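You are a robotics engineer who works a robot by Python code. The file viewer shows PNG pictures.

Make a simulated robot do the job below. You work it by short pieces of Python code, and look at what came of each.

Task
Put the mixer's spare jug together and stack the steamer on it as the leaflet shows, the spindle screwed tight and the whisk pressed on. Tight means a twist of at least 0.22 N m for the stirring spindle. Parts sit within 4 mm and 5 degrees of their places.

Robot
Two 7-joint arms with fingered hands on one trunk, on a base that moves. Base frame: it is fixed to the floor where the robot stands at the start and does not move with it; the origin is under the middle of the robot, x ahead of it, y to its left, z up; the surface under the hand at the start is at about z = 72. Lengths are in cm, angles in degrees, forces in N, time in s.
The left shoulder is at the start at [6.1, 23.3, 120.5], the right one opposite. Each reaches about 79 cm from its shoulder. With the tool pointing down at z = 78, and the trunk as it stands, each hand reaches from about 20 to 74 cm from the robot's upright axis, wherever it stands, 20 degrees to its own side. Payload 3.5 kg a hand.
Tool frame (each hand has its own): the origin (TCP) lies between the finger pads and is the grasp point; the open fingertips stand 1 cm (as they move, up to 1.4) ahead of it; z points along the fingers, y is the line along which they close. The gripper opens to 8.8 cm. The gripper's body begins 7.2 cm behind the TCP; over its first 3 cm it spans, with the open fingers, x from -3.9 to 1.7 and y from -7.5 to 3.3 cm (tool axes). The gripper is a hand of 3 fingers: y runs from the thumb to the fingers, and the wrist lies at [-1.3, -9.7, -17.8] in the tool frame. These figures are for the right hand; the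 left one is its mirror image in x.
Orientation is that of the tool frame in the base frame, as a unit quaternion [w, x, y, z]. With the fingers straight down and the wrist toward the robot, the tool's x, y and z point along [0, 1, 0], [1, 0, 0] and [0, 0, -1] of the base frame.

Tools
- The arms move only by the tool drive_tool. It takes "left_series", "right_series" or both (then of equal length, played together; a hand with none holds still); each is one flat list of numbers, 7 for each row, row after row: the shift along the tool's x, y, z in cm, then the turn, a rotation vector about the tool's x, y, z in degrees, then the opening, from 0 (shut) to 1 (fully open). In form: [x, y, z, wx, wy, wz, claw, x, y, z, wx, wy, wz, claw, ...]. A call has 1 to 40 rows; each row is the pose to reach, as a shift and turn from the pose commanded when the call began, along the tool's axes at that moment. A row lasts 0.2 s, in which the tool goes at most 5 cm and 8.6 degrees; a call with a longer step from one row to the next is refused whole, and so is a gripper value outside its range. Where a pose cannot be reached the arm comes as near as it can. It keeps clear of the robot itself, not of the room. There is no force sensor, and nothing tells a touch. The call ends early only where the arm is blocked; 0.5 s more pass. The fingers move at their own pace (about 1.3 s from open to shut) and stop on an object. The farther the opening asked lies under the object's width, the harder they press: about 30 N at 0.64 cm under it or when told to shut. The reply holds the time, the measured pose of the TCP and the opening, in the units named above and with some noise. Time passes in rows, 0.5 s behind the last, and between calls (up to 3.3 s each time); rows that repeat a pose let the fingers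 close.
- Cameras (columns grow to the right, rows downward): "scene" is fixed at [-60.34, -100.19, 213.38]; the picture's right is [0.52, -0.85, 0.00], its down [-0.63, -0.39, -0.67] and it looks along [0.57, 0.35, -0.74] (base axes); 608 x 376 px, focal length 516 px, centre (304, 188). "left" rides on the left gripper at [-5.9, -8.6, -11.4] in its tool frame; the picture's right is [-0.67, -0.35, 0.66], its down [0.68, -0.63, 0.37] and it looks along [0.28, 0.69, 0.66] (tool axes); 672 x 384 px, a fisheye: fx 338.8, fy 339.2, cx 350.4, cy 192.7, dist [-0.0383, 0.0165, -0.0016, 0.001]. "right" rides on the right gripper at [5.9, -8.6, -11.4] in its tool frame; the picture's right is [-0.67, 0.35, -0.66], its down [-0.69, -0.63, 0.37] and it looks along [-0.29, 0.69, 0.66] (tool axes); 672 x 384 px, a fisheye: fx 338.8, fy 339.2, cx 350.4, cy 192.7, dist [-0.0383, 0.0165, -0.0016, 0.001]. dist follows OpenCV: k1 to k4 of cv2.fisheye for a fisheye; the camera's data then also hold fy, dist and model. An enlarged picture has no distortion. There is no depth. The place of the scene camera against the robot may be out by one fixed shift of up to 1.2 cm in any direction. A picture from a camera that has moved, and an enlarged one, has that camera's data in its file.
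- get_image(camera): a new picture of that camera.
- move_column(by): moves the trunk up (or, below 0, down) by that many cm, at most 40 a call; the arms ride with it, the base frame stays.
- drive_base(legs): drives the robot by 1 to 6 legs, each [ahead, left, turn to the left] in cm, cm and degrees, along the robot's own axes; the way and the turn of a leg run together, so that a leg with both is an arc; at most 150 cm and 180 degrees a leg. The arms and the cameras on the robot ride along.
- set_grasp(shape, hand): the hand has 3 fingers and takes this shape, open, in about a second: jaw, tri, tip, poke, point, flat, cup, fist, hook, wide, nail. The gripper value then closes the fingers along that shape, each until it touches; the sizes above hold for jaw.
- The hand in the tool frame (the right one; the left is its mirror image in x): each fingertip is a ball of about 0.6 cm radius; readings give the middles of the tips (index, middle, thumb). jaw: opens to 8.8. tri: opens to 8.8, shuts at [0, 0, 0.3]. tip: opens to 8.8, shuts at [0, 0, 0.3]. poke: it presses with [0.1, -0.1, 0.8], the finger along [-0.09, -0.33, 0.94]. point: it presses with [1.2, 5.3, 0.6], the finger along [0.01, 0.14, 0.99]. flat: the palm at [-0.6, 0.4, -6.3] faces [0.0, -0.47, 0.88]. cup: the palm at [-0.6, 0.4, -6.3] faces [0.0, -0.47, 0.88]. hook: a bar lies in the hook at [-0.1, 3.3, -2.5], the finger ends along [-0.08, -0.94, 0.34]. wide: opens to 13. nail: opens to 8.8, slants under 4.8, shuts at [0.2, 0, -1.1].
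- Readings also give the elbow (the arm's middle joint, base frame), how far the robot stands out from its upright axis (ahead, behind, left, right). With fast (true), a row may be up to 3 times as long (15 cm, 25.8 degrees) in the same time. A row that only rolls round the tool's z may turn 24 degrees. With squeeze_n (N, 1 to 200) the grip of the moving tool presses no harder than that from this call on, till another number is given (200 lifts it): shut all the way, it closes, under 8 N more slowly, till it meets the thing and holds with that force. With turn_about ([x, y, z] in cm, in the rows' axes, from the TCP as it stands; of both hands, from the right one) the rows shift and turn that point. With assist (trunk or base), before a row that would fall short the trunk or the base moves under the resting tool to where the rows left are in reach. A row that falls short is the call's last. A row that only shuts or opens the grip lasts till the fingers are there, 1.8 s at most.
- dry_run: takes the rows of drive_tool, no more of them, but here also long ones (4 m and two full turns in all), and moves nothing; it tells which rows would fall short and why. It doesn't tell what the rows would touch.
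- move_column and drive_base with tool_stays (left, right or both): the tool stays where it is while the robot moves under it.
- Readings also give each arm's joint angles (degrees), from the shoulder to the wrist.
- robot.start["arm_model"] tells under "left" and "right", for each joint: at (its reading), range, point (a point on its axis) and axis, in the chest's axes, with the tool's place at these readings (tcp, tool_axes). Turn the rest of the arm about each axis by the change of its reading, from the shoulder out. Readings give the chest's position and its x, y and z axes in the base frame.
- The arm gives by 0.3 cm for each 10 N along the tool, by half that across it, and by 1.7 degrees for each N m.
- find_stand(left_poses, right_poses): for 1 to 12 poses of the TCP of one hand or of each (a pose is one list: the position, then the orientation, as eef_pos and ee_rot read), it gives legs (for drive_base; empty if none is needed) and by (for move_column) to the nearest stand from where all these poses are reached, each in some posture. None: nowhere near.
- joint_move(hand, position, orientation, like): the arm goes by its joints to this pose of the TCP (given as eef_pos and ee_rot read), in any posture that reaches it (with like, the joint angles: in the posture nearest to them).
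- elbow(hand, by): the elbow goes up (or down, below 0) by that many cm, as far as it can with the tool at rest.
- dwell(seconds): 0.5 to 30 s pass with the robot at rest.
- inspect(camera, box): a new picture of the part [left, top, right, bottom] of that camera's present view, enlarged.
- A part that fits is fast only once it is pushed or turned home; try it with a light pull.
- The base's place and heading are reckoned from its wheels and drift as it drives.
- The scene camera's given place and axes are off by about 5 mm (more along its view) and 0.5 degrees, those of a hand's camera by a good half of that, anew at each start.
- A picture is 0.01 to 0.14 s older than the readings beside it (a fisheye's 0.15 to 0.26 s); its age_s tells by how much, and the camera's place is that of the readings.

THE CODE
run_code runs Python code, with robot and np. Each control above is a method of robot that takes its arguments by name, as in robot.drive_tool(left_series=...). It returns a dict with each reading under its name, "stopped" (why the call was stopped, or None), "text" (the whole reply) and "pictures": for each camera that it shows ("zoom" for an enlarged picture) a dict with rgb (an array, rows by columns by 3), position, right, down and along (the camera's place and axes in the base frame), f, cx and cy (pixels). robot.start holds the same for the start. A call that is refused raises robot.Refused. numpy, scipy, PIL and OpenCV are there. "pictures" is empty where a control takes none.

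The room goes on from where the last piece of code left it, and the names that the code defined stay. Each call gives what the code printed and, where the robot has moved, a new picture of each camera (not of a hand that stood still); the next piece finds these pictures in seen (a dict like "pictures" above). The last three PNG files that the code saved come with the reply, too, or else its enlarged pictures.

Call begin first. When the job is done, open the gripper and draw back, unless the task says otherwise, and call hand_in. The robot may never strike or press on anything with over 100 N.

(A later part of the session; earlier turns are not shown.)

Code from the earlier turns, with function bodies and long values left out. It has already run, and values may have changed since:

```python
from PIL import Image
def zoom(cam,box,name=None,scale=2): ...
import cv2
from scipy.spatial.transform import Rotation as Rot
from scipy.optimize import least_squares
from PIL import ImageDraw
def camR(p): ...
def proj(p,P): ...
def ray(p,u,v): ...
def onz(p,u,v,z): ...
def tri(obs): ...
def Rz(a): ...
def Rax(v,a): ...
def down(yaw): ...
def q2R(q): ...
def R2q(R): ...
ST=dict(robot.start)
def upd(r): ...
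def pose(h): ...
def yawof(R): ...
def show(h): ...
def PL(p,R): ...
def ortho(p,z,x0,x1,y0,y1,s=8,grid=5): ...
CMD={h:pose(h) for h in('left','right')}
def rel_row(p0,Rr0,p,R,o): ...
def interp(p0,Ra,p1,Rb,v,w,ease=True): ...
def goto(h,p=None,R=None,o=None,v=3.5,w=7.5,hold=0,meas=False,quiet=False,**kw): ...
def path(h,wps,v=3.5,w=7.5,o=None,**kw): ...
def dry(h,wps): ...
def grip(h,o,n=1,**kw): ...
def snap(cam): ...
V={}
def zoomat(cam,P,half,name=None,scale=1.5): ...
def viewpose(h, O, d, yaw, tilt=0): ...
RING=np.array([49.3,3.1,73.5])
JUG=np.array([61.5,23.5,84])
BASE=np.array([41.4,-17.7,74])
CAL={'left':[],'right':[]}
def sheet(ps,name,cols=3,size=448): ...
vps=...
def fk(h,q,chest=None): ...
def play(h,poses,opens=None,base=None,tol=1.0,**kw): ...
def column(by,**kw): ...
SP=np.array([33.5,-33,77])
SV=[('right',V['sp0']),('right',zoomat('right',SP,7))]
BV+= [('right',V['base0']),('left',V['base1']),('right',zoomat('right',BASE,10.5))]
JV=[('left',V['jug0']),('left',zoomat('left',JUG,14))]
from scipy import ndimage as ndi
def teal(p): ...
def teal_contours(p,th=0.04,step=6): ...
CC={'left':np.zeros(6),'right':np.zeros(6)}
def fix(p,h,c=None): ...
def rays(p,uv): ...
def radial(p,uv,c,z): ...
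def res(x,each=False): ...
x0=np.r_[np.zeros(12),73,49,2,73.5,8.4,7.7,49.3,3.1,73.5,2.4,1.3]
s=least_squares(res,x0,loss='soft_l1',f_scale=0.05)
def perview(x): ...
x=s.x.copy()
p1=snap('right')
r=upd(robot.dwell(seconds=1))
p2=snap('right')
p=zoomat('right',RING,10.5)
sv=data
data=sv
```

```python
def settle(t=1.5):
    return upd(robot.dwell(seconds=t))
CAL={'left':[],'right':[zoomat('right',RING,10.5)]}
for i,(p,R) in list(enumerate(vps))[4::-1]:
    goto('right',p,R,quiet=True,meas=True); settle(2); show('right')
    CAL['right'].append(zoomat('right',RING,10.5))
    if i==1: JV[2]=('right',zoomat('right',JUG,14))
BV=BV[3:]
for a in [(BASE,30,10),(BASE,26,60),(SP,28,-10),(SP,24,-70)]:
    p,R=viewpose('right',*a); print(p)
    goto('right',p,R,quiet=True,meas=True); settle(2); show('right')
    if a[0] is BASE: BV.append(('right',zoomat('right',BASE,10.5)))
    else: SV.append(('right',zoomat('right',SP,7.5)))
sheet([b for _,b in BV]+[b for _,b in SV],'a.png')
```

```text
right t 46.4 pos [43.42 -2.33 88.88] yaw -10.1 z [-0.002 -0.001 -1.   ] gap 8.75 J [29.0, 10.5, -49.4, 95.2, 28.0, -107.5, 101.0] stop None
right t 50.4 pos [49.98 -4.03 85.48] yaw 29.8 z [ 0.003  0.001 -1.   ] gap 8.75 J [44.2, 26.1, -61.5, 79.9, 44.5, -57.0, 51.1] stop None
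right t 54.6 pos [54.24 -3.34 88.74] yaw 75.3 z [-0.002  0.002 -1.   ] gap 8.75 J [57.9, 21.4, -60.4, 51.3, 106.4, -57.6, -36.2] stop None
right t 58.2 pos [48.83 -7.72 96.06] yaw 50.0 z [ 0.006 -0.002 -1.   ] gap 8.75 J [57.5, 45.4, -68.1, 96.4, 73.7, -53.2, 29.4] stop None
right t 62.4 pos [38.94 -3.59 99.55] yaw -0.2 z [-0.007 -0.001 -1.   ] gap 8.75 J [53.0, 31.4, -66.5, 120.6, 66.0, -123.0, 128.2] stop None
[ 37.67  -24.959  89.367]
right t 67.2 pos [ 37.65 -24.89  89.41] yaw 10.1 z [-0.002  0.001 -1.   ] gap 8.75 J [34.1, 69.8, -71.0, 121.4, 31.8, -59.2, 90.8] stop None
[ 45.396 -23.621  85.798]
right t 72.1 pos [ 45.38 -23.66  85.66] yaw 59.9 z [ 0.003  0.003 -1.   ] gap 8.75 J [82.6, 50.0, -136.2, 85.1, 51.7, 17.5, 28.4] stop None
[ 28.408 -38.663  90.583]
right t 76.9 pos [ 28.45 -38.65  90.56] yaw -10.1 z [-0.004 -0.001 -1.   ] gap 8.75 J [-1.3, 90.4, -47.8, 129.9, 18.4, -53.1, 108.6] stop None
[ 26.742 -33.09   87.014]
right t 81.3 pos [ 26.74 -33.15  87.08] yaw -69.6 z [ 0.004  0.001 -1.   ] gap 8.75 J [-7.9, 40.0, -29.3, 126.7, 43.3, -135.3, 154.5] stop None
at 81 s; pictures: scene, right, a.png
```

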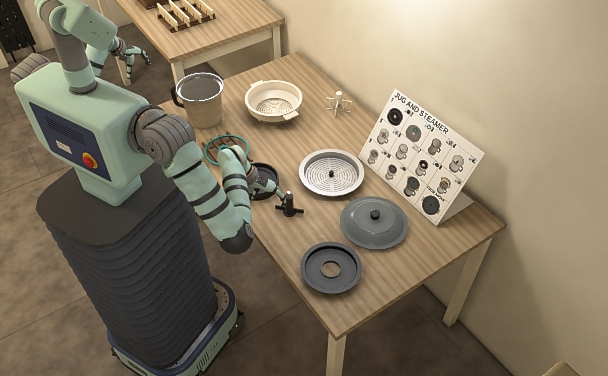

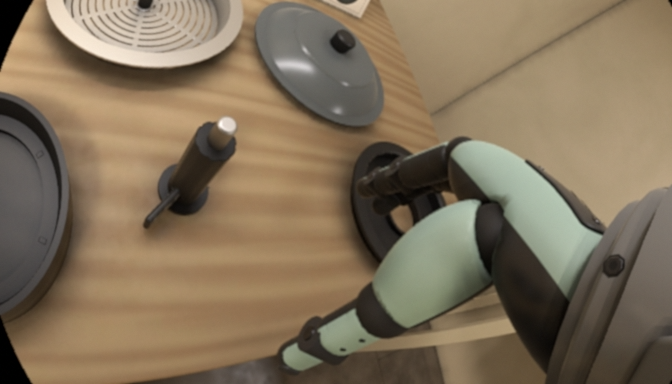

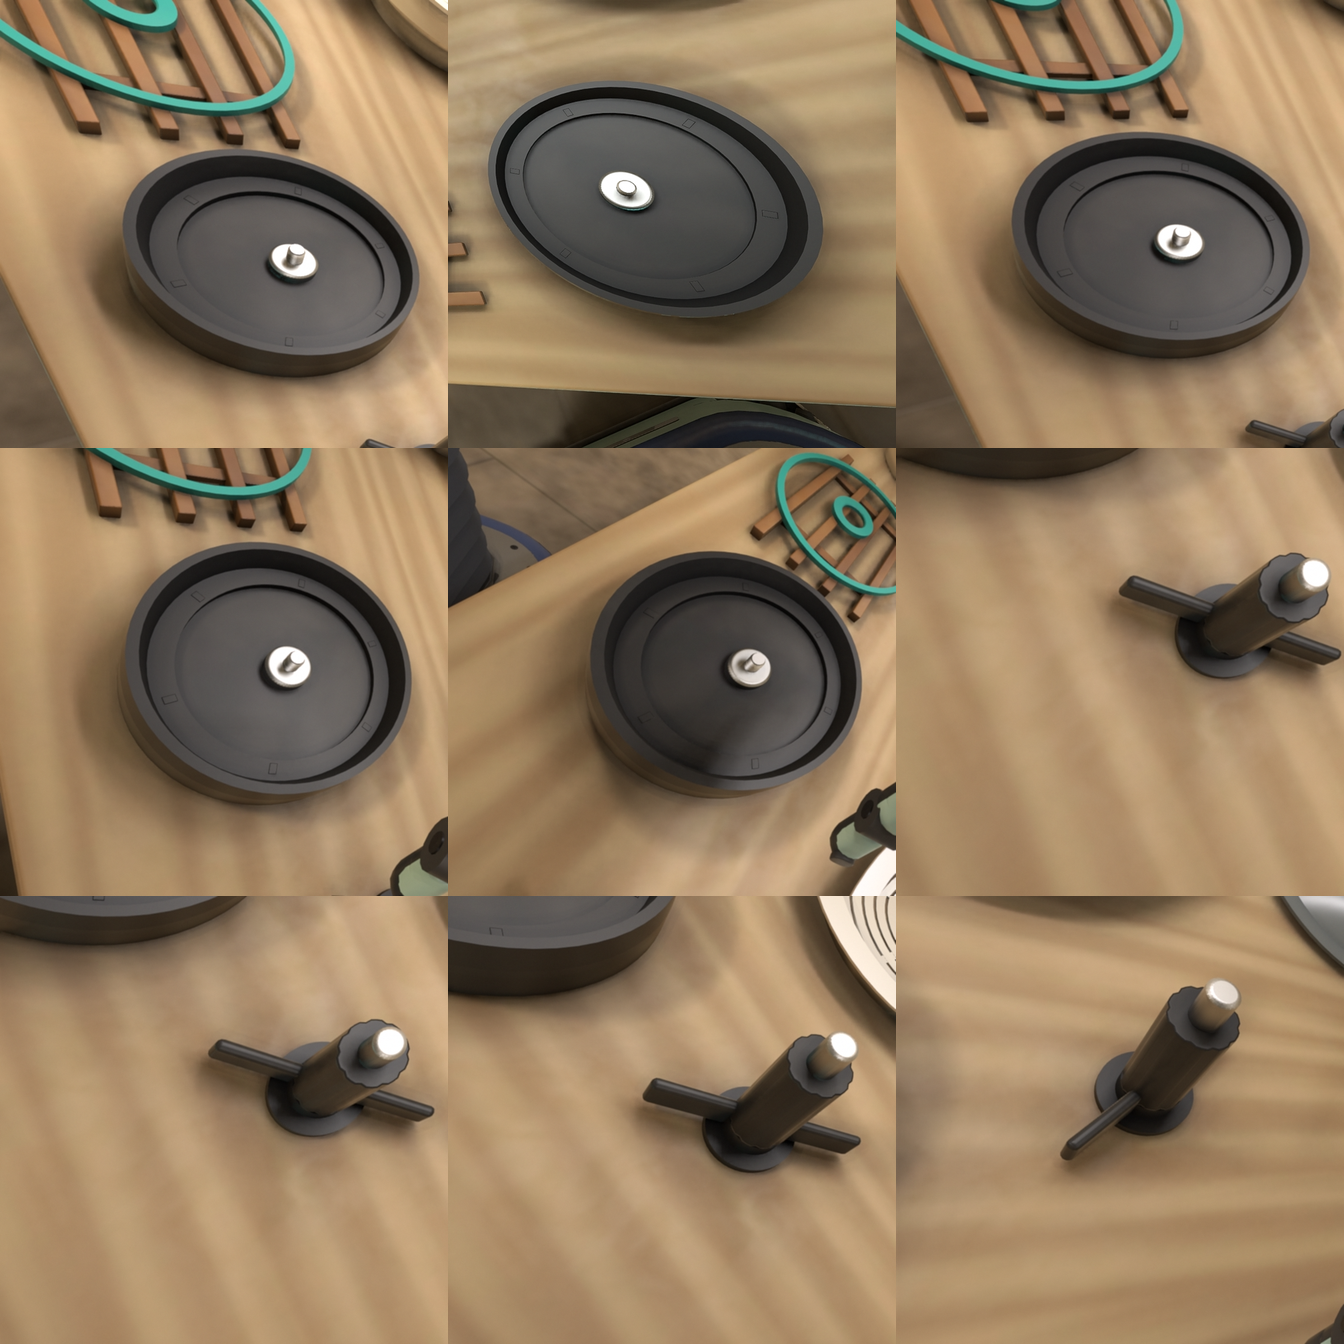

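```python
LID=np.array([23.1,-59.5,73]); COVER=np.array([48,-62.5,75]); TRAY=np.array([59.3,-39,74]); DISH=np.array([81.7,1.6,76]); WHISK=np.array([94.6,-22.5,77])
LV=[];CV=[];TV=[('right',V['tray0'])];DV=[('left',V['dish0'])];WV=[('left',V['whisk0'])]
goto('right',[29,-36,95],-60,meas=True)
for a,L,half in [((LID,32,-100),LV,12),((LID,30,-55),LV,12),((COVER,36,-70),CV,14),((COVER,34,-25),CV,14),((TRAY,36,-30),TV,14),((TRAY,32,15),TV,14)]:
    p,R=viewpose('right',*a); print(p)
    goto('right',p,R,quiet=True,meas=True); settle(2); show('right')
    L.append(('right',zoomat('right',a[0],half)))
DV.append(('right',zoomat('right',DISH,16))); WV.append(('right',zoomat('right',WHISK,8)))
sheet([b for _,b in LV+CV+TV[1:]+DV[1:]+WV],'a.png')
```

```text
right t 82.6 pos [ 28.82 -36.11  95.  ] yaw -60.2 z [-0.002 -0.001 -1.   ] gap 8.75 J [-8.1, 43.4, -14.6, 136.5, 55.4, -140.1, 140.2] stop None
[ 17.671 -52.617  90.151]
right t 87.2 pos [ 18.03 -52.44  90.22] yaw -99.9 z [-0.002  0.    -1.   ] gap 8.75 J [-29.4, 45.8, 8.3, 122.8, 54.5, -125.7, 150.3] stop None
[ 14.944 -59.188  88.367]
right t 91.2 pos [ 14.76 -59.28  88.38] yaw -55.1 z [ 0.004 -0.005 -1.   ] gap 8.75 J [-54.9, 66.1, 9.7, 112.2, 26.9, -49.4, 102.7] stop None
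[ 39.164 -57.585  95.72 ]
right t 96.2 pos [ 39.32 -57.78  95.67] yaw -70.1 z [ 0.001  0.006 -1.   ] gap 8.75 J [5.1, 67.1, -10.6, 94.7, 59.1, -96.3, 114.0] stop None
[ 39.111 -65.617  93.936]
right t 100.9 pos [ 38.97 -65.54  93.97] yaw -25.0 z [-0.002 -0.001 -1.   ] gap 8.75 J [-1.7, 75.0, -10.2, 73.7, 79.3, -43.6, 28.6] stop None
[ 49.372 -40.914  94.72 ]
right t 105.8 pos [ 49.38 -40.75  94.63] yaw -29.7 z [-0.001 -0.003 -1.   ] gap 8.75 J [20.9, 54.3, -23.4, 97.0, 51.0, -85.8, 84.1] stop None
[ 55.356 -46.829  91.151]
right t 109.9 pos [ 55.43 -47.01  91.16] yaw 15.0 z [ 0.004 -0.001 -1.   ] gap 8.75 J [33.2, 53.1, -26.0, 55.3, 91.9, -54.0, -13.5] stop None
at 110 s; pictures: scene, right, a.png
```

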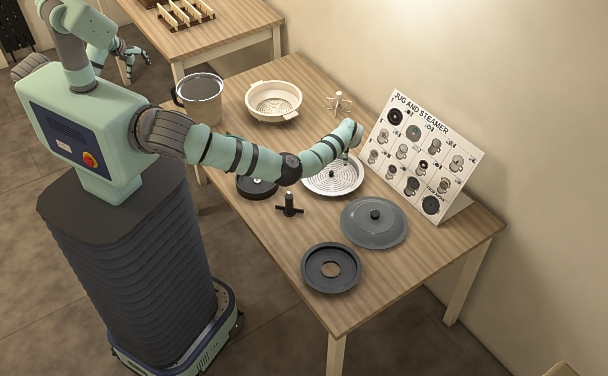

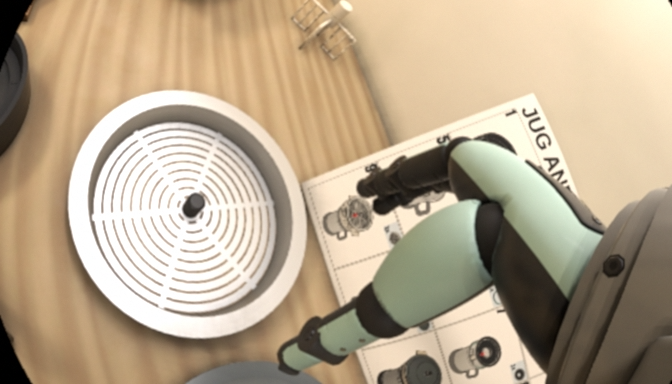

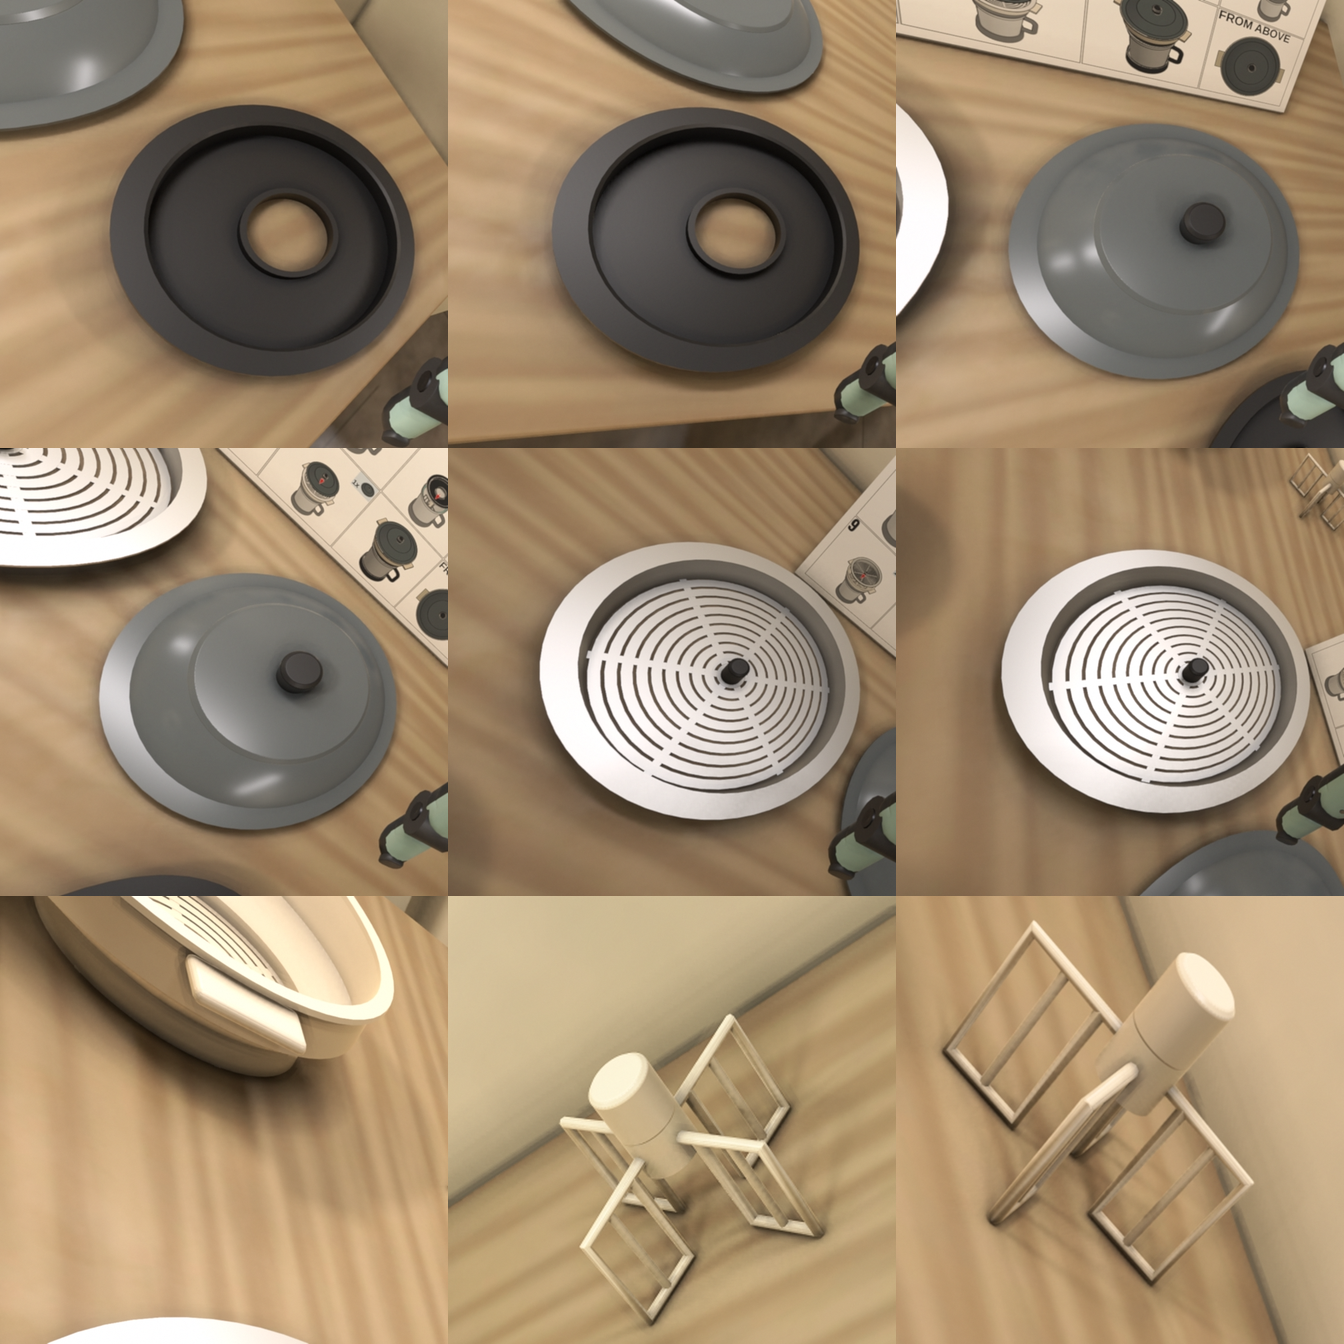

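```python
goto('right',[44,-42,98],0,meas=True)
vpl=[viewpose('left',RING,42,0),viewpose('left',RING,38,-50),viewpose('left',RING,38,-80),viewpose('left',RING,26,-30),viewpose('left',RING,30,10),viewpose('left',RING,36,-20,-20)]
dry('left',[([44,20,103],0)]+vpl)
goto('left',[44,20,103],0,meas=True)
for i,(p,R) in enumerate(vpl):
    goto('left',p,R,quiet=True,meas=True); settle(2); show('left')
    CAL['left'].append(zoomat('left',RING,10.5))
    if i in(1,): BV.append(('left',zoomat('left',BASE,10.5)))
    if i in(0,): DV.append(('left',zoomat('left',DISH,16))); WV.append(('left',zoomat('left',WHISK,8)))
data=[(h,p,teal_contours(p)[:4]) for h in CAL for p in CAL[h]]
s=least_squares(res,x0,loss='soft_l1',f_scale=0.05)
print(s.x[:6],s.x[6:12],s.x[12],s.x[13:18],s.x[18:]); print([round(float(np.std(o)),3) for o in res(s.x,True)])
perview(s.x)
CC['left']=s.x[:6].copy(); CC['right']=s.x[6:12].copy()
sheet(CAL['left'],'a.png',size=300)
```

```text
right t 111.7 pos [ 43.93 -41.86  97.98] yaw -0.2 z [-0.001  0.004 -1.   ] gap 8.75 J [10.4, 75.6, -22.2, 107.4, 68.0, -57.8, 49.9] stop None
every row is in reach
left fingertips at the last pose, as now bent (base frame): [[42.4, 12.1, 91.8], [43.0, 13.3, 91.8], [33.7, 15.7, 88.5]]
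left t 113.3 pos [ 44.32  19.92 103.04] yaw 0.5 z [-0.001  0.001 -1.   ] gap 8.75 J [20.0, 12.7, -7.2, 123.1, 52.8, -129.0, 64.3] stop None
left t 116.9 pos [38.87  9.87 99.69] yaw 0.2 z [ 0.001  0.004 -1.   ] gap 8.75 J [18.3, 13.6, -31.3, 126.3, 44.4, -129.5, 84.7] stop None
left t 121.2 pos [48.95 13.82 95.76] yaw -50.1 z [-0.006 -0.002 -1.   ] gap 8.75 J [32.1, 33.7, -28.4, 96.0, 76.8, -81.3, 10.4] stop None
left t 124.9 pos [54.25 12.79 96.14] yaw -80.4 z [ 0.004 -0.006 -1.   ] gap 8.75 J [48.1, 27.2, -28.9, 64.7, 101.6, -89.9, -31.3] stop None
left t 129.1 pos [49.9  10.16 85.2 ] yaw -30.0 z [ 0.005  0.003 -1.   ] gap 8.75 J [25.9, 19.1, -31.0, 83.6, 44.0, -67.2, 23.4] stop None
left t 133.0 pos [43.4   8.58 89.02] yaw 10.1 z [-0.008 -0.001 -1.   ] gap 8.75 J [17.4, 10.3, -35.2, 102.5, 21.7, -103.0, 82.6] stop None
left t 136.9 pos [38.06 14.38 90.2 ] yaw -19.8 z [ 0.321 -0.111 -0.94 ] gap 8.75 J [6.8, 44.4, -46.3, 121.8, 5.5, -55.4, 67.8] stop None
[ 0.02   0.014 -0.252 -0.38  -0.319 -0.543] [-0.444 -0.367 -0.18  -0.546  0.557  0.705] 73.19817131493254 [49.371  2.467 73.761  8.677  8.035] [49.042  3.301 73.703  2.521  1.466]
[0.02, 0.089, 0.073, 0.033, 0.025, 0.044, 0.048, 0.049, 0.04, 0.026, 0.027, 0.041]
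left [-0.011  0.001 -0.002] 0.018 0.206 [ 30.38   3.98 111.23]
left [-0.016 -0.072  0.112] 0.02 0.21 [ 38.89  16.71 107.35]
left [-0.002  0.121  0.044] 0.021 0.199 [ 46.95  20.22 107.5 ]
left [ 0.042 -0.057 -0.1  ] 0.023 0.187 [39.42  9.37 96.86]
left [-0.054  0.002  0.062] 0.018 0.192 [ 36.09   1.39 100.51]
left [0.008 0.044 0.029] 0.029 0.198 [24.65 12.79 98.11]
right [ 0.079  0.053 -0.12 ] 0.038 0.216 [24.68 -6.33 98.5 ]
right [ 0.024 -0.062 -0.099] 0.026 0.188 [ 35.92   5.09 100.34]
right [-0.064  0.017  0.088] 0.024 0.209 [39.66 -3.19 96.73]
right [0.011 0.006 0.029] 0.02 0.197 [ 46.31 -10.23 100.06]
right [-0.009 -0.024  0.002] 0.02 0.186 [ 38.65 -10.45 107.37]
right [0.026 0.01  0.041] 0.022 0.208 [ 30.39   2.33 110.91]
at 137 s; pictures: scene, right, left, a.png
```

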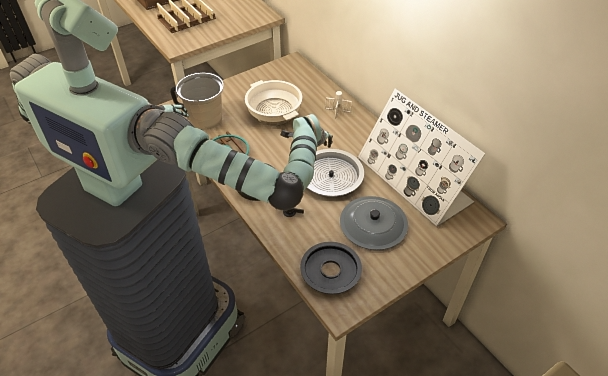

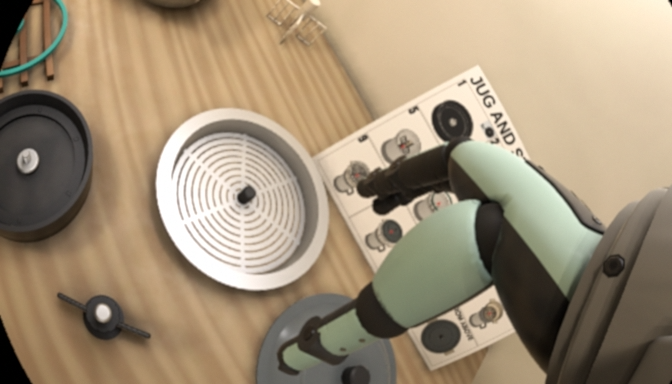

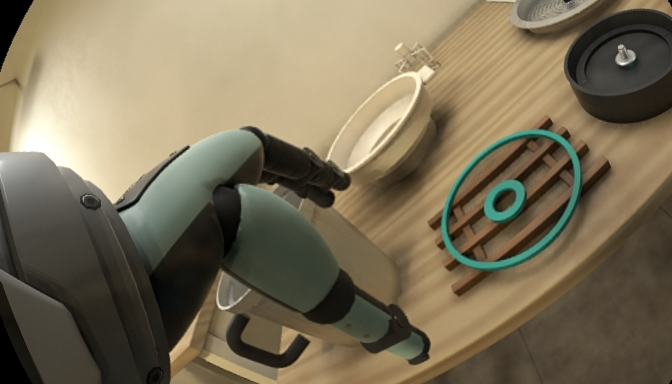

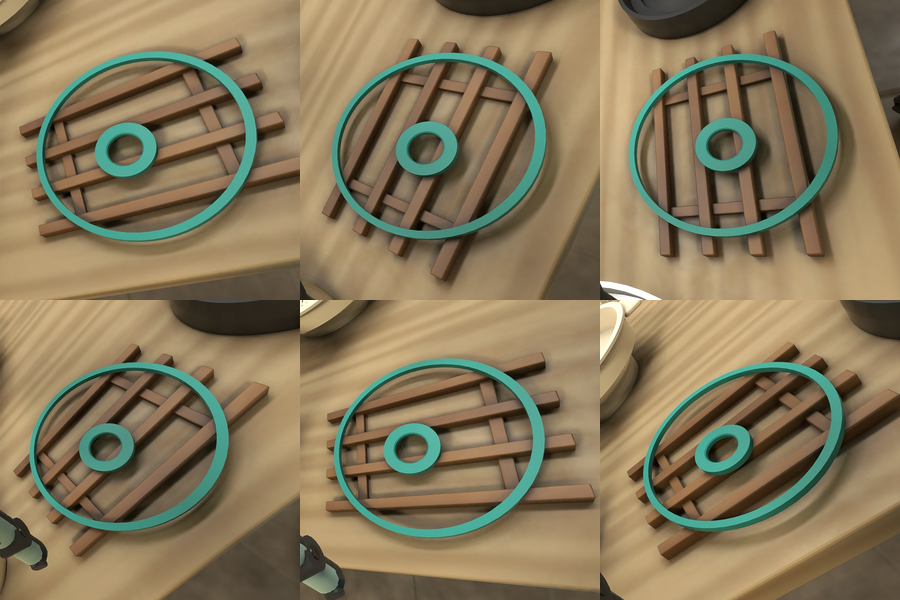

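```python
def grad(p,sig=1.2):
    key='_g%.1f'%sig
    if key not in p:
        a=np.log(p['rgb'].astype(np.float32)+12)
        p[key]=(np.stack([ndi.gaussian_filter(a[...,c],sig,order=(0,1)) for c in range(3)],-1),np.stack([ndi.gaussian_filter(a[...,c],sig,order=(1,0)) for c in range(3)],-1))
    return p[key]
def circ(c,z,r,n=120,N=None):
    t=np.linspace(0,2*np.pi,n,endpoint=False)
    P=np.c_[r*np.cos(t),r*np.sin(t),np.zeros(n)]
    if N is not None: P=P@Rot.from_rotvec([-N[1],N[0],0]).as_matrix().T
    return P+np.array([c[0],c[1],z])
def escore(views,c,z,r,sig=1.2,n=120,N=None):
    tot=0
    for h,p in views:
        gx,gy=grad(p,sig); q=fix({k:v for k,v in p.items() if k[0]!='_'},h)
        uv=proj(q,circ(c,z,r,n,N)); t=np.roll(uv,-1,0)-np.roll(uv,1,0); t/=np.linalg.norm(t,axis=1)[:,None]
        u=uv[:,0].astype(np.float32)[None]; v=uv[:,1].astype(np.float32)[None]
        ax=cv2.remap(gx,u,v,cv2.INTER_LINEAR)[0]; ay=cv2.remap(gy,u,v,cv2.INTER_LINEAR)[0]
        g=np.linalg.norm(ax*t[:,1:2]-ay*t[:,0:1],axis=1)
        tot+=np.mean(np.sqrt(g))
    return tot/len(views)
from scipy.optimize import minimize
def cfit(views,c,z,r,sigs=(5,2.5,1.2),step=0.25):
    x=np.array([c[0],c[1],z,r],float)
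    for sg in sigs:
        o=minimize(lambda x:-escore(views,x[:2],x[2],x[3],sg),x,method='Nelder-Mead',options=dict(initial_simplex=np.vstack([x,x+np.eye(4)*step*sg/5]),xatol=0.003,fatol=1e-5))
        x=o.x
    return x,-o.fun
def rzmap(views,c,r0,r1,z0,z1,st=0.05,sig=1.5,n=72):
    rs=np.arange(r0,r1,st); zs=np.arange(z1,z0,-st); t=np.linspace(0,2*np.pi,n,endpoint=False)
    Zs,Rs,T=np.meshgrid(zs,rs,t,indexing='ij')
    P=np.c_[(c[0]+Rs*np.cos(T)).ravel(),(c[1]+Rs*np.sin(T)).ravel(),Zs.ravel()]
    M=0
    for h,p in views:
        gx,gy=grad(p,sig); q=fix(p,h)
        uv=proj(q,P).reshape(-1,n,2); tt=np.roll(uv,-1,1)-np.roll(uv,1,1); tt/=np.linalg.norm(tt,axis=2)[...,None]+1e-9
        G=[]
        for i in range(0,len(uv),30000):
            u=uv[i:i+30000,:,0].astype(np.float32); v=uv[i:i+30000,:,1].astype(np.float32); t2=tt[i:i+30000]
            g=np.linalg.norm(cv2.remap(gx,u,v,cv2.INTER_LINEAR)*t2[...,1:2]-cv2.remap(gy,u,v,cv2.INTER_LINEAR)*t2[...,0:1],axis=2)
            G.append(np.sqrt(g).mean(1))
        M=M+np.concatenate(G).reshape(len(zs),len(rs))
    M/=len(views)
    mx=(M==ndi.maximum_filter(M,7)); idx=np.argwhere(mx); idx=sorted(idx,key=lambda i:-M[tuple(i)])[:14]
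    print([(round(rs[j],2),round(zs[i],2),round(float(M[i,j]),3)) for i,j in idx])
    return M,rs,zs
def overlay(h,p,circs=(),pts=(),size=672,lines=()):
    q=fix(p,h); s=size/p['rgb'].shape[1]
    im=Image.fromarray(p['rgb']).resize((size,int(p['rgb'].shape[0]*s)),Image.LANCZOS); d=ImageDraw.Draw(im)
    for k,cc in enumerate(circs):
        for u,v in (proj(q,circ(cc[:2],cc[2],cc[3],60,cc[4:6] if len(cc)>4 else None))+0.5)*s: d.ellipse([u-1,v-1,u+1,v+1],fill=['red','yellow','blue','magenta','lime','cyan'][k%6])
    for P in pts:
        u,v=(proj(q,P)[0]+0.5)*s; d.line([u-5,v,u+5,v],fill='red'); d.line([u,v-5,u,v+5],fill='red')
    for L in lines:
        uv=(proj(q,L)+0.5)*s; d.line([tuple(x) for x in uv],fill='red')
    return im
def T3(obs): return tri([(fix(p,h),u,v) for (h,p),u,v in obs])
k=672/448
print(len(BV))
print('stud top',T3([(BV[0],296*k,249*k),(BV[1],(626-448)*k,187*k),(BV[2],(1181-896)*k,231*k),(BV[3],296*k,(658-448)*k),(BV[4],(756-448)*k,(659-448)*k)]))
print('spindle top',T3([(SV[0],(1314-896)*k,(574-448)*k),(SV[1],392*k,(1041-896)*k),(SV[2],(843-448)*k,(1046-896)*k),(SV[3],(1223-896)*k,(994-896)*k)]))
M,rs,zs=rzmap(BV,(41.45,-17.6),0.2,10,71,77)
```

```text
6
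stud top (array([ 41.416, -17.602,  76.12 ]), [0.14, 0.11, 0.25, 0.12, 0.23])
spindle top (array([ 36.486, -34.703,  82.258]), [0.09, 0.08, 0.07, 0.02])
[(np.float64(1.25), np.float64(74.55), 0.463), (np.float64(0.2), np.float64(71.8), 0.382), (np.float64(7.0), np.float64(74.25), 0.38), (np.float64(5.8), np.float64(74.2), 0.367), (np.float64(7.4), np.float64(75.95), 0.364), (np.float64(0.45), np.float64(74.55), 0.363), (np.float64(0.2), np.float64(72.3), 0.342), (np.float64(1.35), np.float64(73.5), 0.338), (np.float64(0.3), np.float64(72.7), 0.338), (np.float64(0.3), np.float64(74.05), 0.336), (np.float64(0.4), np.float64(75.9), 0.316), (np.float64(0.2), np.float64(73.65), 0.307), (np.float64(0.6), np.float64(73.35), 0.305), (np.float64(7.55), np.float64(71.35), 0.299)]
at 137 s; pictures: none, as the robot has not moved
```

```python
np.set_printoptions(legacy='1.25')
bc=(41.45,-17.6); cs=[]
for z,r in [(75.95,7.95),(75.95,7.4),(74.25,7.0),(74.2,5.8),(74.55,1.25),(75.9,0.4)]:
    x,e=cfit(BV,bc,z,r,sigs=(2.5,1.2)); print('base',x,round(e,3)); cs.append(x)
ims=[overlay(*BV[3],cs),overlay(*BV[5],cs)]
M,rs,zs=rzmap(SV,(36.49,-34.7),0.4,3,71,84)
sp=[]
for z,r in [(80.3,1.5),(72.3,2.1),(82.2,0.6)]:
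    x,e=cfit(SV,(36.49,-34.7),z,r,sigs=(4,2.5,1.2)); print('sp',x,round(e,3)); sp.append(x)
ims+=[overlay(*SV[2],sp),overlay(*SV[3],sp)]
sheet(ims,'a.png',2,672)
JV2=JV+[('scene',V['jugS'])]
print('hole',onz(fix(JV[0][1],'left'),486/1.5,575/1.5,72.2))
M,rs,zs=rzmap(JV,(61.6,23.4),1,11,70,94,sig=3,st=0.1)
```

```text
base [ 41.497 -17.558  75.829   7.905] 0.31
base [ 41.375 -17.611  76.113   7.363] 0.388
base [ 41.401 -17.607  74.369   6.958] 0.404
base [ 41.451 -17.583  74.186   5.799] 0.395
base [ 41.513 -17.57   74.464   1.271] 0.488
base [ 41.536 -17.549  75.882   0.41 ] 0.371
[(0.55, 82.35, 0.359), (1.5, 80.3, 0.348), (2.4, 72.0, 0.291), (0.55, 78.95, 0.243), (0.75, 80.8, 0.242), (0.7, 79.9, 0.24), (2.15, 71.05, 0.238), (1.55, 73.5, 0.238), (0.45, 79.8, 0.237), (0.6, 79.5, 0.236), (1.55, 72.55, 0.229), (1.45, 71.95, 0.222), (1.55, 76.0, 0.214), (1.55, 76.8, 0.214)]
sp [ 36.432 -34.669  80.396   1.468] 0.386
sp [ 36.479 -34.713  72.033   2.375] 0.311
sp [ 36.405 -34.649  82.468   0.549] 0.379
hole [61.028 22.4   72.2  ]
[(8.7, 87.8, 0.241), (9.8, 88.6, 0.205), (9.8, 86.4, 0.187), (8.1, 89.0, 0.185), (10.6, 86.9, 0.163), (1.0, 76.3, 0.154), (1.5, 81.7, 0.152), (1.2, 82.3, 0.151), (2.9, 93.5, 0.149), (1.0, 80.4, 0.148), (6.7, 71.0, 0.148), (2.4, 78.4, 0.144), (1.9, 78.8, 0.144), (6.2, 70.3, 0.143)]
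at 137 s; pictures: a.png
```

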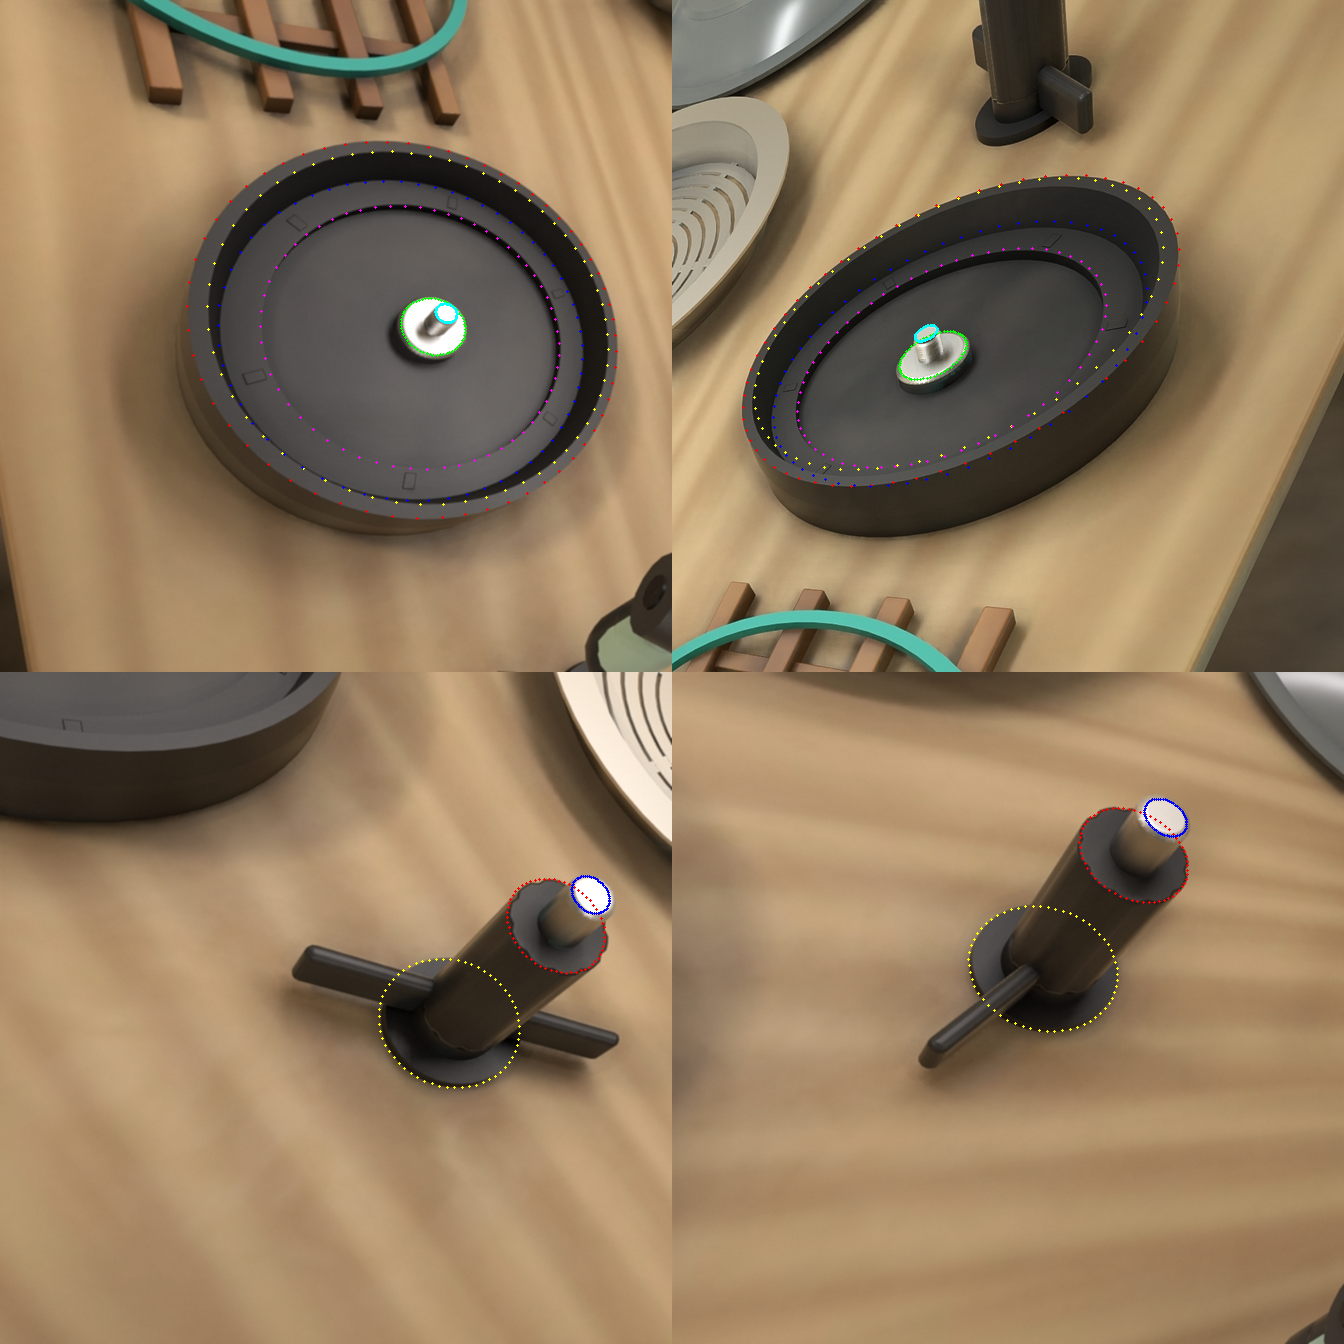

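```python
def pfit(obs,x0):
    # obs: list of (view, [(u,v),...]) on one circle
    def f(x): return np.concatenate([radial(fix(p,h),np.array(uv,float),x[:2],x[2])-x[3] for (h,p),uv in obs])
    o=least_squares(f,x0); return o.x,round(float(np.std(o.fun)),3)
k=672/448
o1=np.array([(480,162),(100,490),(759,400),(400,724),(200,258),(680,215)])/1.5
o2=(np.array([(690,1016),(501,1168),(749,1080),(590,1234)])-[448,896])*k
o3=(np.array([(1085,921),(1047,965),(1284,1140),(1245,1186)])-[896,896])*k
x,e=pfit([(JV[0],o1),(JV[1],o2),(JV[2],o3)],[61,22.4,88,9]); print(x,e)
x,e=cfit(JV,x[:2],x[2],x[3],sigs=(2.5,1.2)); print(x,e); jc=x[:2].copy()
M,rs,zs=rzmap(JV,jc,1,11,70,91,sig=1.5,st=0.07)
for L,c,nm in[(LV,LID,'lid'),(CV,COVER,'cover'),(TV,TRAY,'tray')]:
    pass
o1=(np.array([(250,105),(110,230),(414,250),(270,376)]))*k
o2=(np.array([(690,107),(552,225),(859,250),(720,373)])-[448,0])*k
x,e=pfit([(LV[0],o1),(LV[1],o2)],[23,-59,74,9]); print('lid',x,e); x,e=cfit(LV,x[:2],x[2],x[3],sigs=(2.5,1.2)); print(x,e); lidc=x[:2].copy()
M,rs,zs=rzmap(LV,lidc,2,10.5,70.5,77)
o1=(np.array([(1150,123),(1009,250),(1299,255),(1160,380)])-[896,0])*k
o2=(np.array([(245,574),(99,695),(397,700),(250,829)])-[0,448])*k
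x,e=pfit([(CV[0],o1),(CV[1],o2)],[48,-62,72,11]); print('cover',x,e); x,e=cfit(CV,x[:2],x[2],x[3],sigs=(2.5,1.2)); print(x,e); covc=x[:2].copy()
M,rs,zs=rzmap(CV,covc,1,12.5,70.5,80)
o1=(np.array([(690,542),(540,670),(860,690),(705,820)])-[448,448])*k
o2=(np.array([(1148,550),(1002,675),(1311,690),(1160,813)])-[896,448])*k
x,e=pfit([(TV[1],o1),(TV[2],o2)],[59,-39,75,11]); print('tray',x,e); x,e=cfit(TV,x[:2],x[2],x[3],sigs=(2.5,1.2)); print(x,e); trayc=x[:2].copy()
M,rs,zs=rzmap(TV,trayc,0.5,12.5,70.5,78)
```

```text
[61.768 22.337 88.359  9.438] 0.291
[61.103 22.574 88.808  9.103] 0.3971248067161794
[(9.12, 88.83, 0.373), (8.07, 87.99, 0.312), (7.86, 87.5, 0.285), (8.84, 87.01, 0.285), (8.77, 88.27, 0.227), (6.53, 71.68, 0.212), (1.49, 72.17, 0.209), (6.81, 72.24, 0.201), (9.82, 87.71, 0.19), (1.77, 82.46, 0.178), (7.02, 89.74, 0.177), (6.46, 89.95, 0.175), (1.28, 82.74, 0.174), (10.73, 86.73, 0.169)]
lid [ 22.593 -58.954  73.998   9.858] 0.035
[ 22.604 -58.959  74.036   9.853] 0.42063735108425443
[(8.25, 73.8, 0.471), (3.05, 71.8, 0.462), (3.15, 71.55, 0.439), (3.3, 72.5, 0.402), (3.4, 73.0, 0.394), (9.85, 74.05, 0.391), (2.8, 72.35, 0.387), (3.0, 73.0, 0.374), (8.15, 72.4, 0.331), (4.8, 76.8, 0.241), (8.55, 75.65, 0.238), (9.65, 72.0, 0.228), (8.15, 76.1, 0.226), (9.5, 70.55, 0.224)]
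cover [ 47.049 -62.474  72.784  11.815] 0.059
[ 47.022 -62.366  72.997  11.733] 0.3383108959552009
[(1.65, 77.5, 0.352), (2.0, 76.8, 0.321), (11.75, 72.95, 0.311), (1.45, 77.95, 0.307), (1.5, 75.55, 0.261), (1.0, 72.95, 0.218), (1.0, 74.25, 0.217), (10.25, 73.1, 0.208), (1.0, 73.55, 0.205), (6.95, 75.55, 0.193), (10.45, 74.75, 0.175), (11.65, 71.65, 0.164), (11.9, 71.2, 0.161), (7.3, 75.35, 0.16)]
tray [ 59.335 -38.848  74.474  12.215] 0.021
[ 59.242 -38.786  74.633  12.148] 0.438357799362682
[(0.85, 72.05, 0.447), (0.8, 71.75, 0.446), (9.8, 72.05, 0.427), (0.75, 74.45, 0.419), (0.9, 74.05, 0.413), (8.1, 72.1, 0.413), (12.15, 74.6, 0.411), (6.2, 72.1, 0.41), (7.15, 72.1, 0.409), (7.85, 72.0, 0.408), (5.25, 72.1, 0.407), (6.9, 72.0, 0.406), (5.95, 72.0, 0.404), (4.3, 72.1, 0.402)]
at 137 s; pictures: none, as the robot has not moved
```

```python
a=ortho(fix(CAL['left'][3],'left'),73.2,38,60,-9,14,s=30,grid=1)
b=ortho(fix(CAL['right'][2],'right'),73.2,38,60,-9,14,s=30,grid=1)
sheet([a,b],'a.png',2,690)
for sh in['tip','tri','nail','jaw']:
    r=upd(robot.set_grasp(shape=sh,hand='right')); CMD['right']=pose('right')
    print(sh,r['right_fingertips'],r['right_finger_gap'])
    for o in (0.6,0.35,0.1,0):
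        r=play('right',[CMD['right']]*2,[o]*2); print('  ',o,r['right_fingertips'],r['right_finger_gap'])
```

```text
tip [[-0.02, 4.89, 0.19], [-0.79, -0.31, -3.54], [-0.03, -5.07, 0.09]] 8.62
   0.6 [[-0.02, 3.26, 0.39], [-0.84, -0.29, -4.02], [-0.04, -3.28, 0.28]] 5.31
   0.35 [[0.08, 2.09, 0.34], [-0.84, -0.29, -4.02], [-0.05, -2.2, 0.25]] 2.92
   0.1 [[-0.09, 1.02, 0.33], [-0.82, -0.33, -3.85], [-0.02, -1.13, 0.35]] 0.65
   0 [[0.6, -2.2, -1.11], [-0.78, -0.13, -4.33], [-0.44, 1.15, -0.53]] 0.01
tri [[0.55, 4.43, 0.44], [-0.85, 4.64, 0.41], [-0.33, -4.17, 0.24]] 8.18
   0.6 [[0.83, 3.15, 0.25], [-0.7, 3.2, 0.36], [0.0, -3.36, 0.24]] 5.31
   0.35 [[0.72, 1.9, 0.28], [-0.69, 1.95, 0.21], [0.14, -1.54, 0.15]] 2.84
   0.1 [[0.71, 0.84, 0.25], [-0.84, 0.98, 0.23], [0.13, -0.71, 0.11]] 0.92
   0 [[0.69, 0.06, 0.13], [-0.82, 0.07, 0.19], [-0.03, 0.34, -0.02]] 0.0
nail [[0.11, 4.38, 0.4], [-0.84, -0.51, -3.77], [0.02, -4.13, 0.27]] 7.86
   0.6 [[0.03, 2.21, -0.69], [-0.83, -0.31, -4.13], [0.13, -2.29, -0.93]] 3.12
   0.35 [[0.08, 2.13, -0.98], [-0.82, -0.28, -4.02], [0.07, -2.24, -1.14]] 3.02
   0.1 [[0.27, 0.99, -1.01], [-0.74, -0.33, -3.98], [0.18, -1.1, -1.15]] 0.79
   0 [[0.26, 0.45, -1.03], [-0.71, -0.33, -4.2], [0.2, -0.5, -1.21]] 0.0
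jaw [[0.42, 4.63, 0.25], [-1.06, 4.15, 0.4], [-0.01, -4.49, 0.29]] 7.83
   0.6 [[0.52, 3.43, 0.26], [-0.96, 3.36, 0.29], [0.0, -3.18, 0.27]] 5.32
   0.35 [[0.45, 2.07, 0.29], [-0.85, 2.24, 0.33], [-0.01, -2.24, 0.28]] 3.05
   0.1 [[0.6, 0.85, 0.26], [-0.84, 1.0, 0.29], [-0.04, -0.85, 0.21]] 0.85
   0 [[0.48, -0.09, 0.14], [-1.0, 0.13, 0.14], [-0.18, 0.4, -0.12]] 0.0
at 163 s; pictures: scene, right, a.png
```

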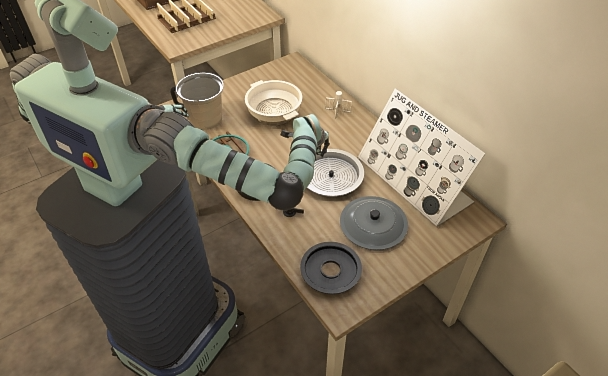

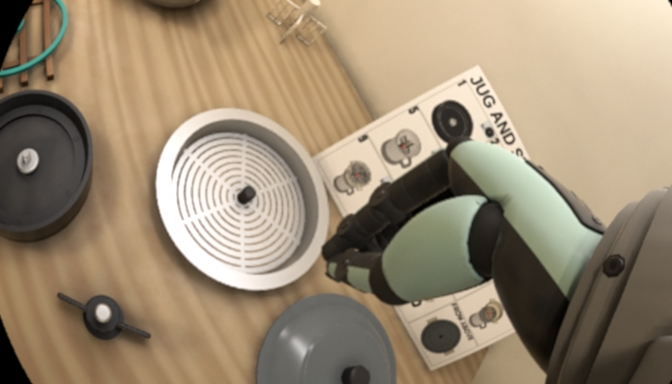

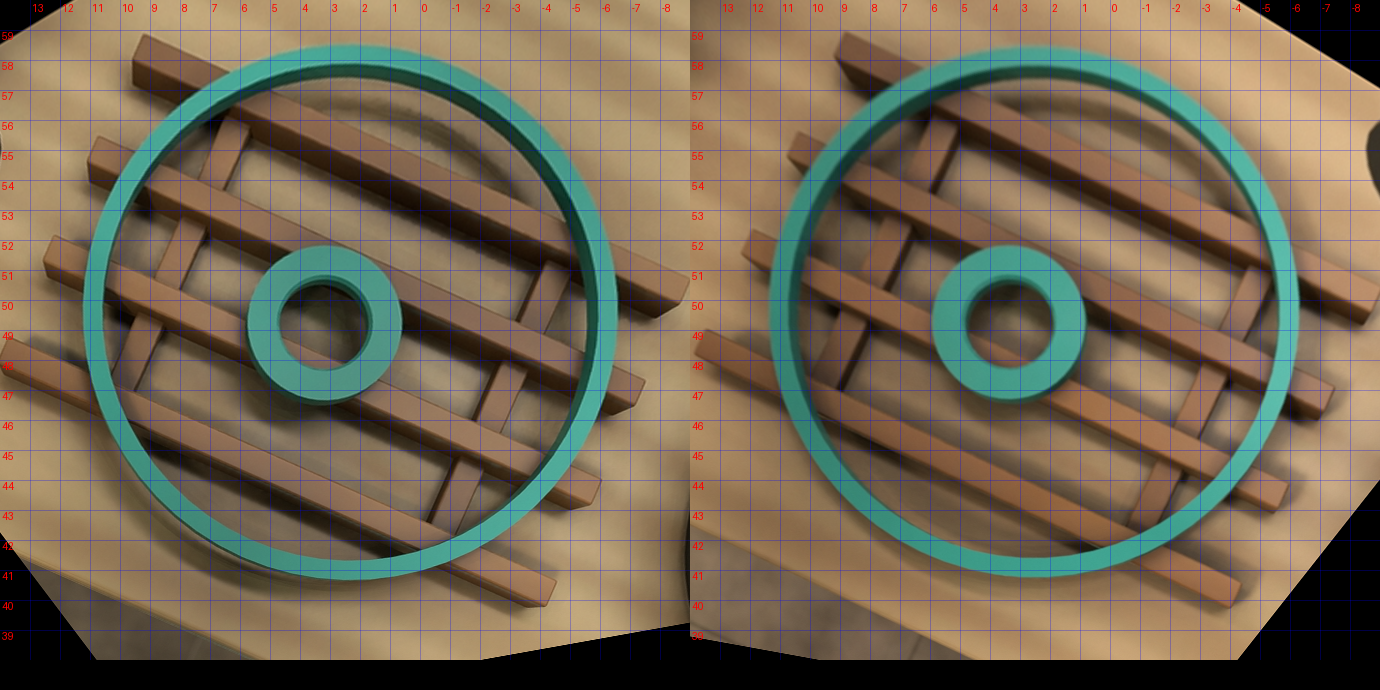

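```python
grip('right',0.75)
path('left',[([42,20,101],-10),([44,36,101],0)])
column(-6)
n_=np.array([0.912,-0.410,0]); t_=np.array([0.410,0.912,0])
SR=np.array([49.04,3.30,73.85])
G=SR+0.4*n_
dry('right',[([46,-25,90],30),(G+[0,0,8],66),(G,66),(G+[0,0,8],66),([41.48,-17.58,84],40),([41.48,-17.58,74.5],40)])
path('right',[([46,-25,90],30),(G+[0,0,4],66)])
settle(); goto('right',G+[0,0,4],66,meas=True); settle(); show('right')
def tips(h):
    p,R=pose(h); return np.array([p+R@np.array(t) for t in ST[h+'_fingertips']])
def balls(im,h,p,C,r=0.6):
    q=fix(p,h); s=im.width/p['rgb'].shape[1]; d=ImageDraw.Draw(im)
    for c in C:
        v=c-q['position']; v/=np.linalg.norm(v); a=np.cross(v,[0.1,0.2,1]); a/=np.linalg.norm(a); b=np.cross(v,a)
        t=np.linspace(0,2*np.pi,24); 
        for u,w in (proj(q,c+r*(np.outer(np.cos(t),a)+np.outer(np.sin(t),b)))+0.5)*s: d.ellipse([u-1,w-1,u+1,w+1],fill='red')
    return im
p=zoomat('right',pose('right')[0]-[0,0,1.5],6)
balls(overlay('right',p,[(49.04,3.3,73.7,2.52)],size=1100),'right',p,tips('right')).save('a.png')
```

```text
right t 164.5 pos [ 43.96 -41.84  97.98] yaw -0.2 z [-0.004  0.004 -1.   ] gap 6.59 J [10.6, 75.5, -22.3, 107.2, 68.1, -57.9, 49.8] stop None
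left t 167.7 pos [ 43.95  36.05 101.04] yaw 0.2 z [ 0.    -0.003 -1.   ] gap 8.76 J [14.3, 71.0, -20.4, 116.3, 67.3, -73.1, 61.8] stop None
chest [-0.97, -0.06, 122.62] [0.9979, 0.0, -0.0645] L [43.74, 36.16, 95.04] R [44.03, -41.89, 92.2]
every row is in reach
right fingertips at the last pose, as now bent (base frame): [[44.1, -14.7, 74.0], [45.0, -15.8, 74.0], [38.3, -20.2, 74.1]]
right t 173.7 pos [49.38  3.13 77.64] yaw 66.0 z [ 0.     0.002 -1.   ] gap 6.6 J [49.9, 16.3, -59.2, 63.1, 75.5, -49.8, -9.4] stop None
right t 175.7 pos [49.5   3.12 77.75] yaw 66.0 z [ 0.     0.002 -1.   ] gap 6.6 J [50.0, 16.4, -59.1, 63.2, 75.7, -50.0, -9.3] stop None
right t 177.2 pos [49.5   3.12 77.74] yaw 66.0 z [ 0.     0.002 -1.   ] gap 6.6 J [50.0, 16.4, -59.1, 63.2, 75.7, -49.9, -9.3] stop None
at 177 s; pictures: scene, right, left, a.png
```

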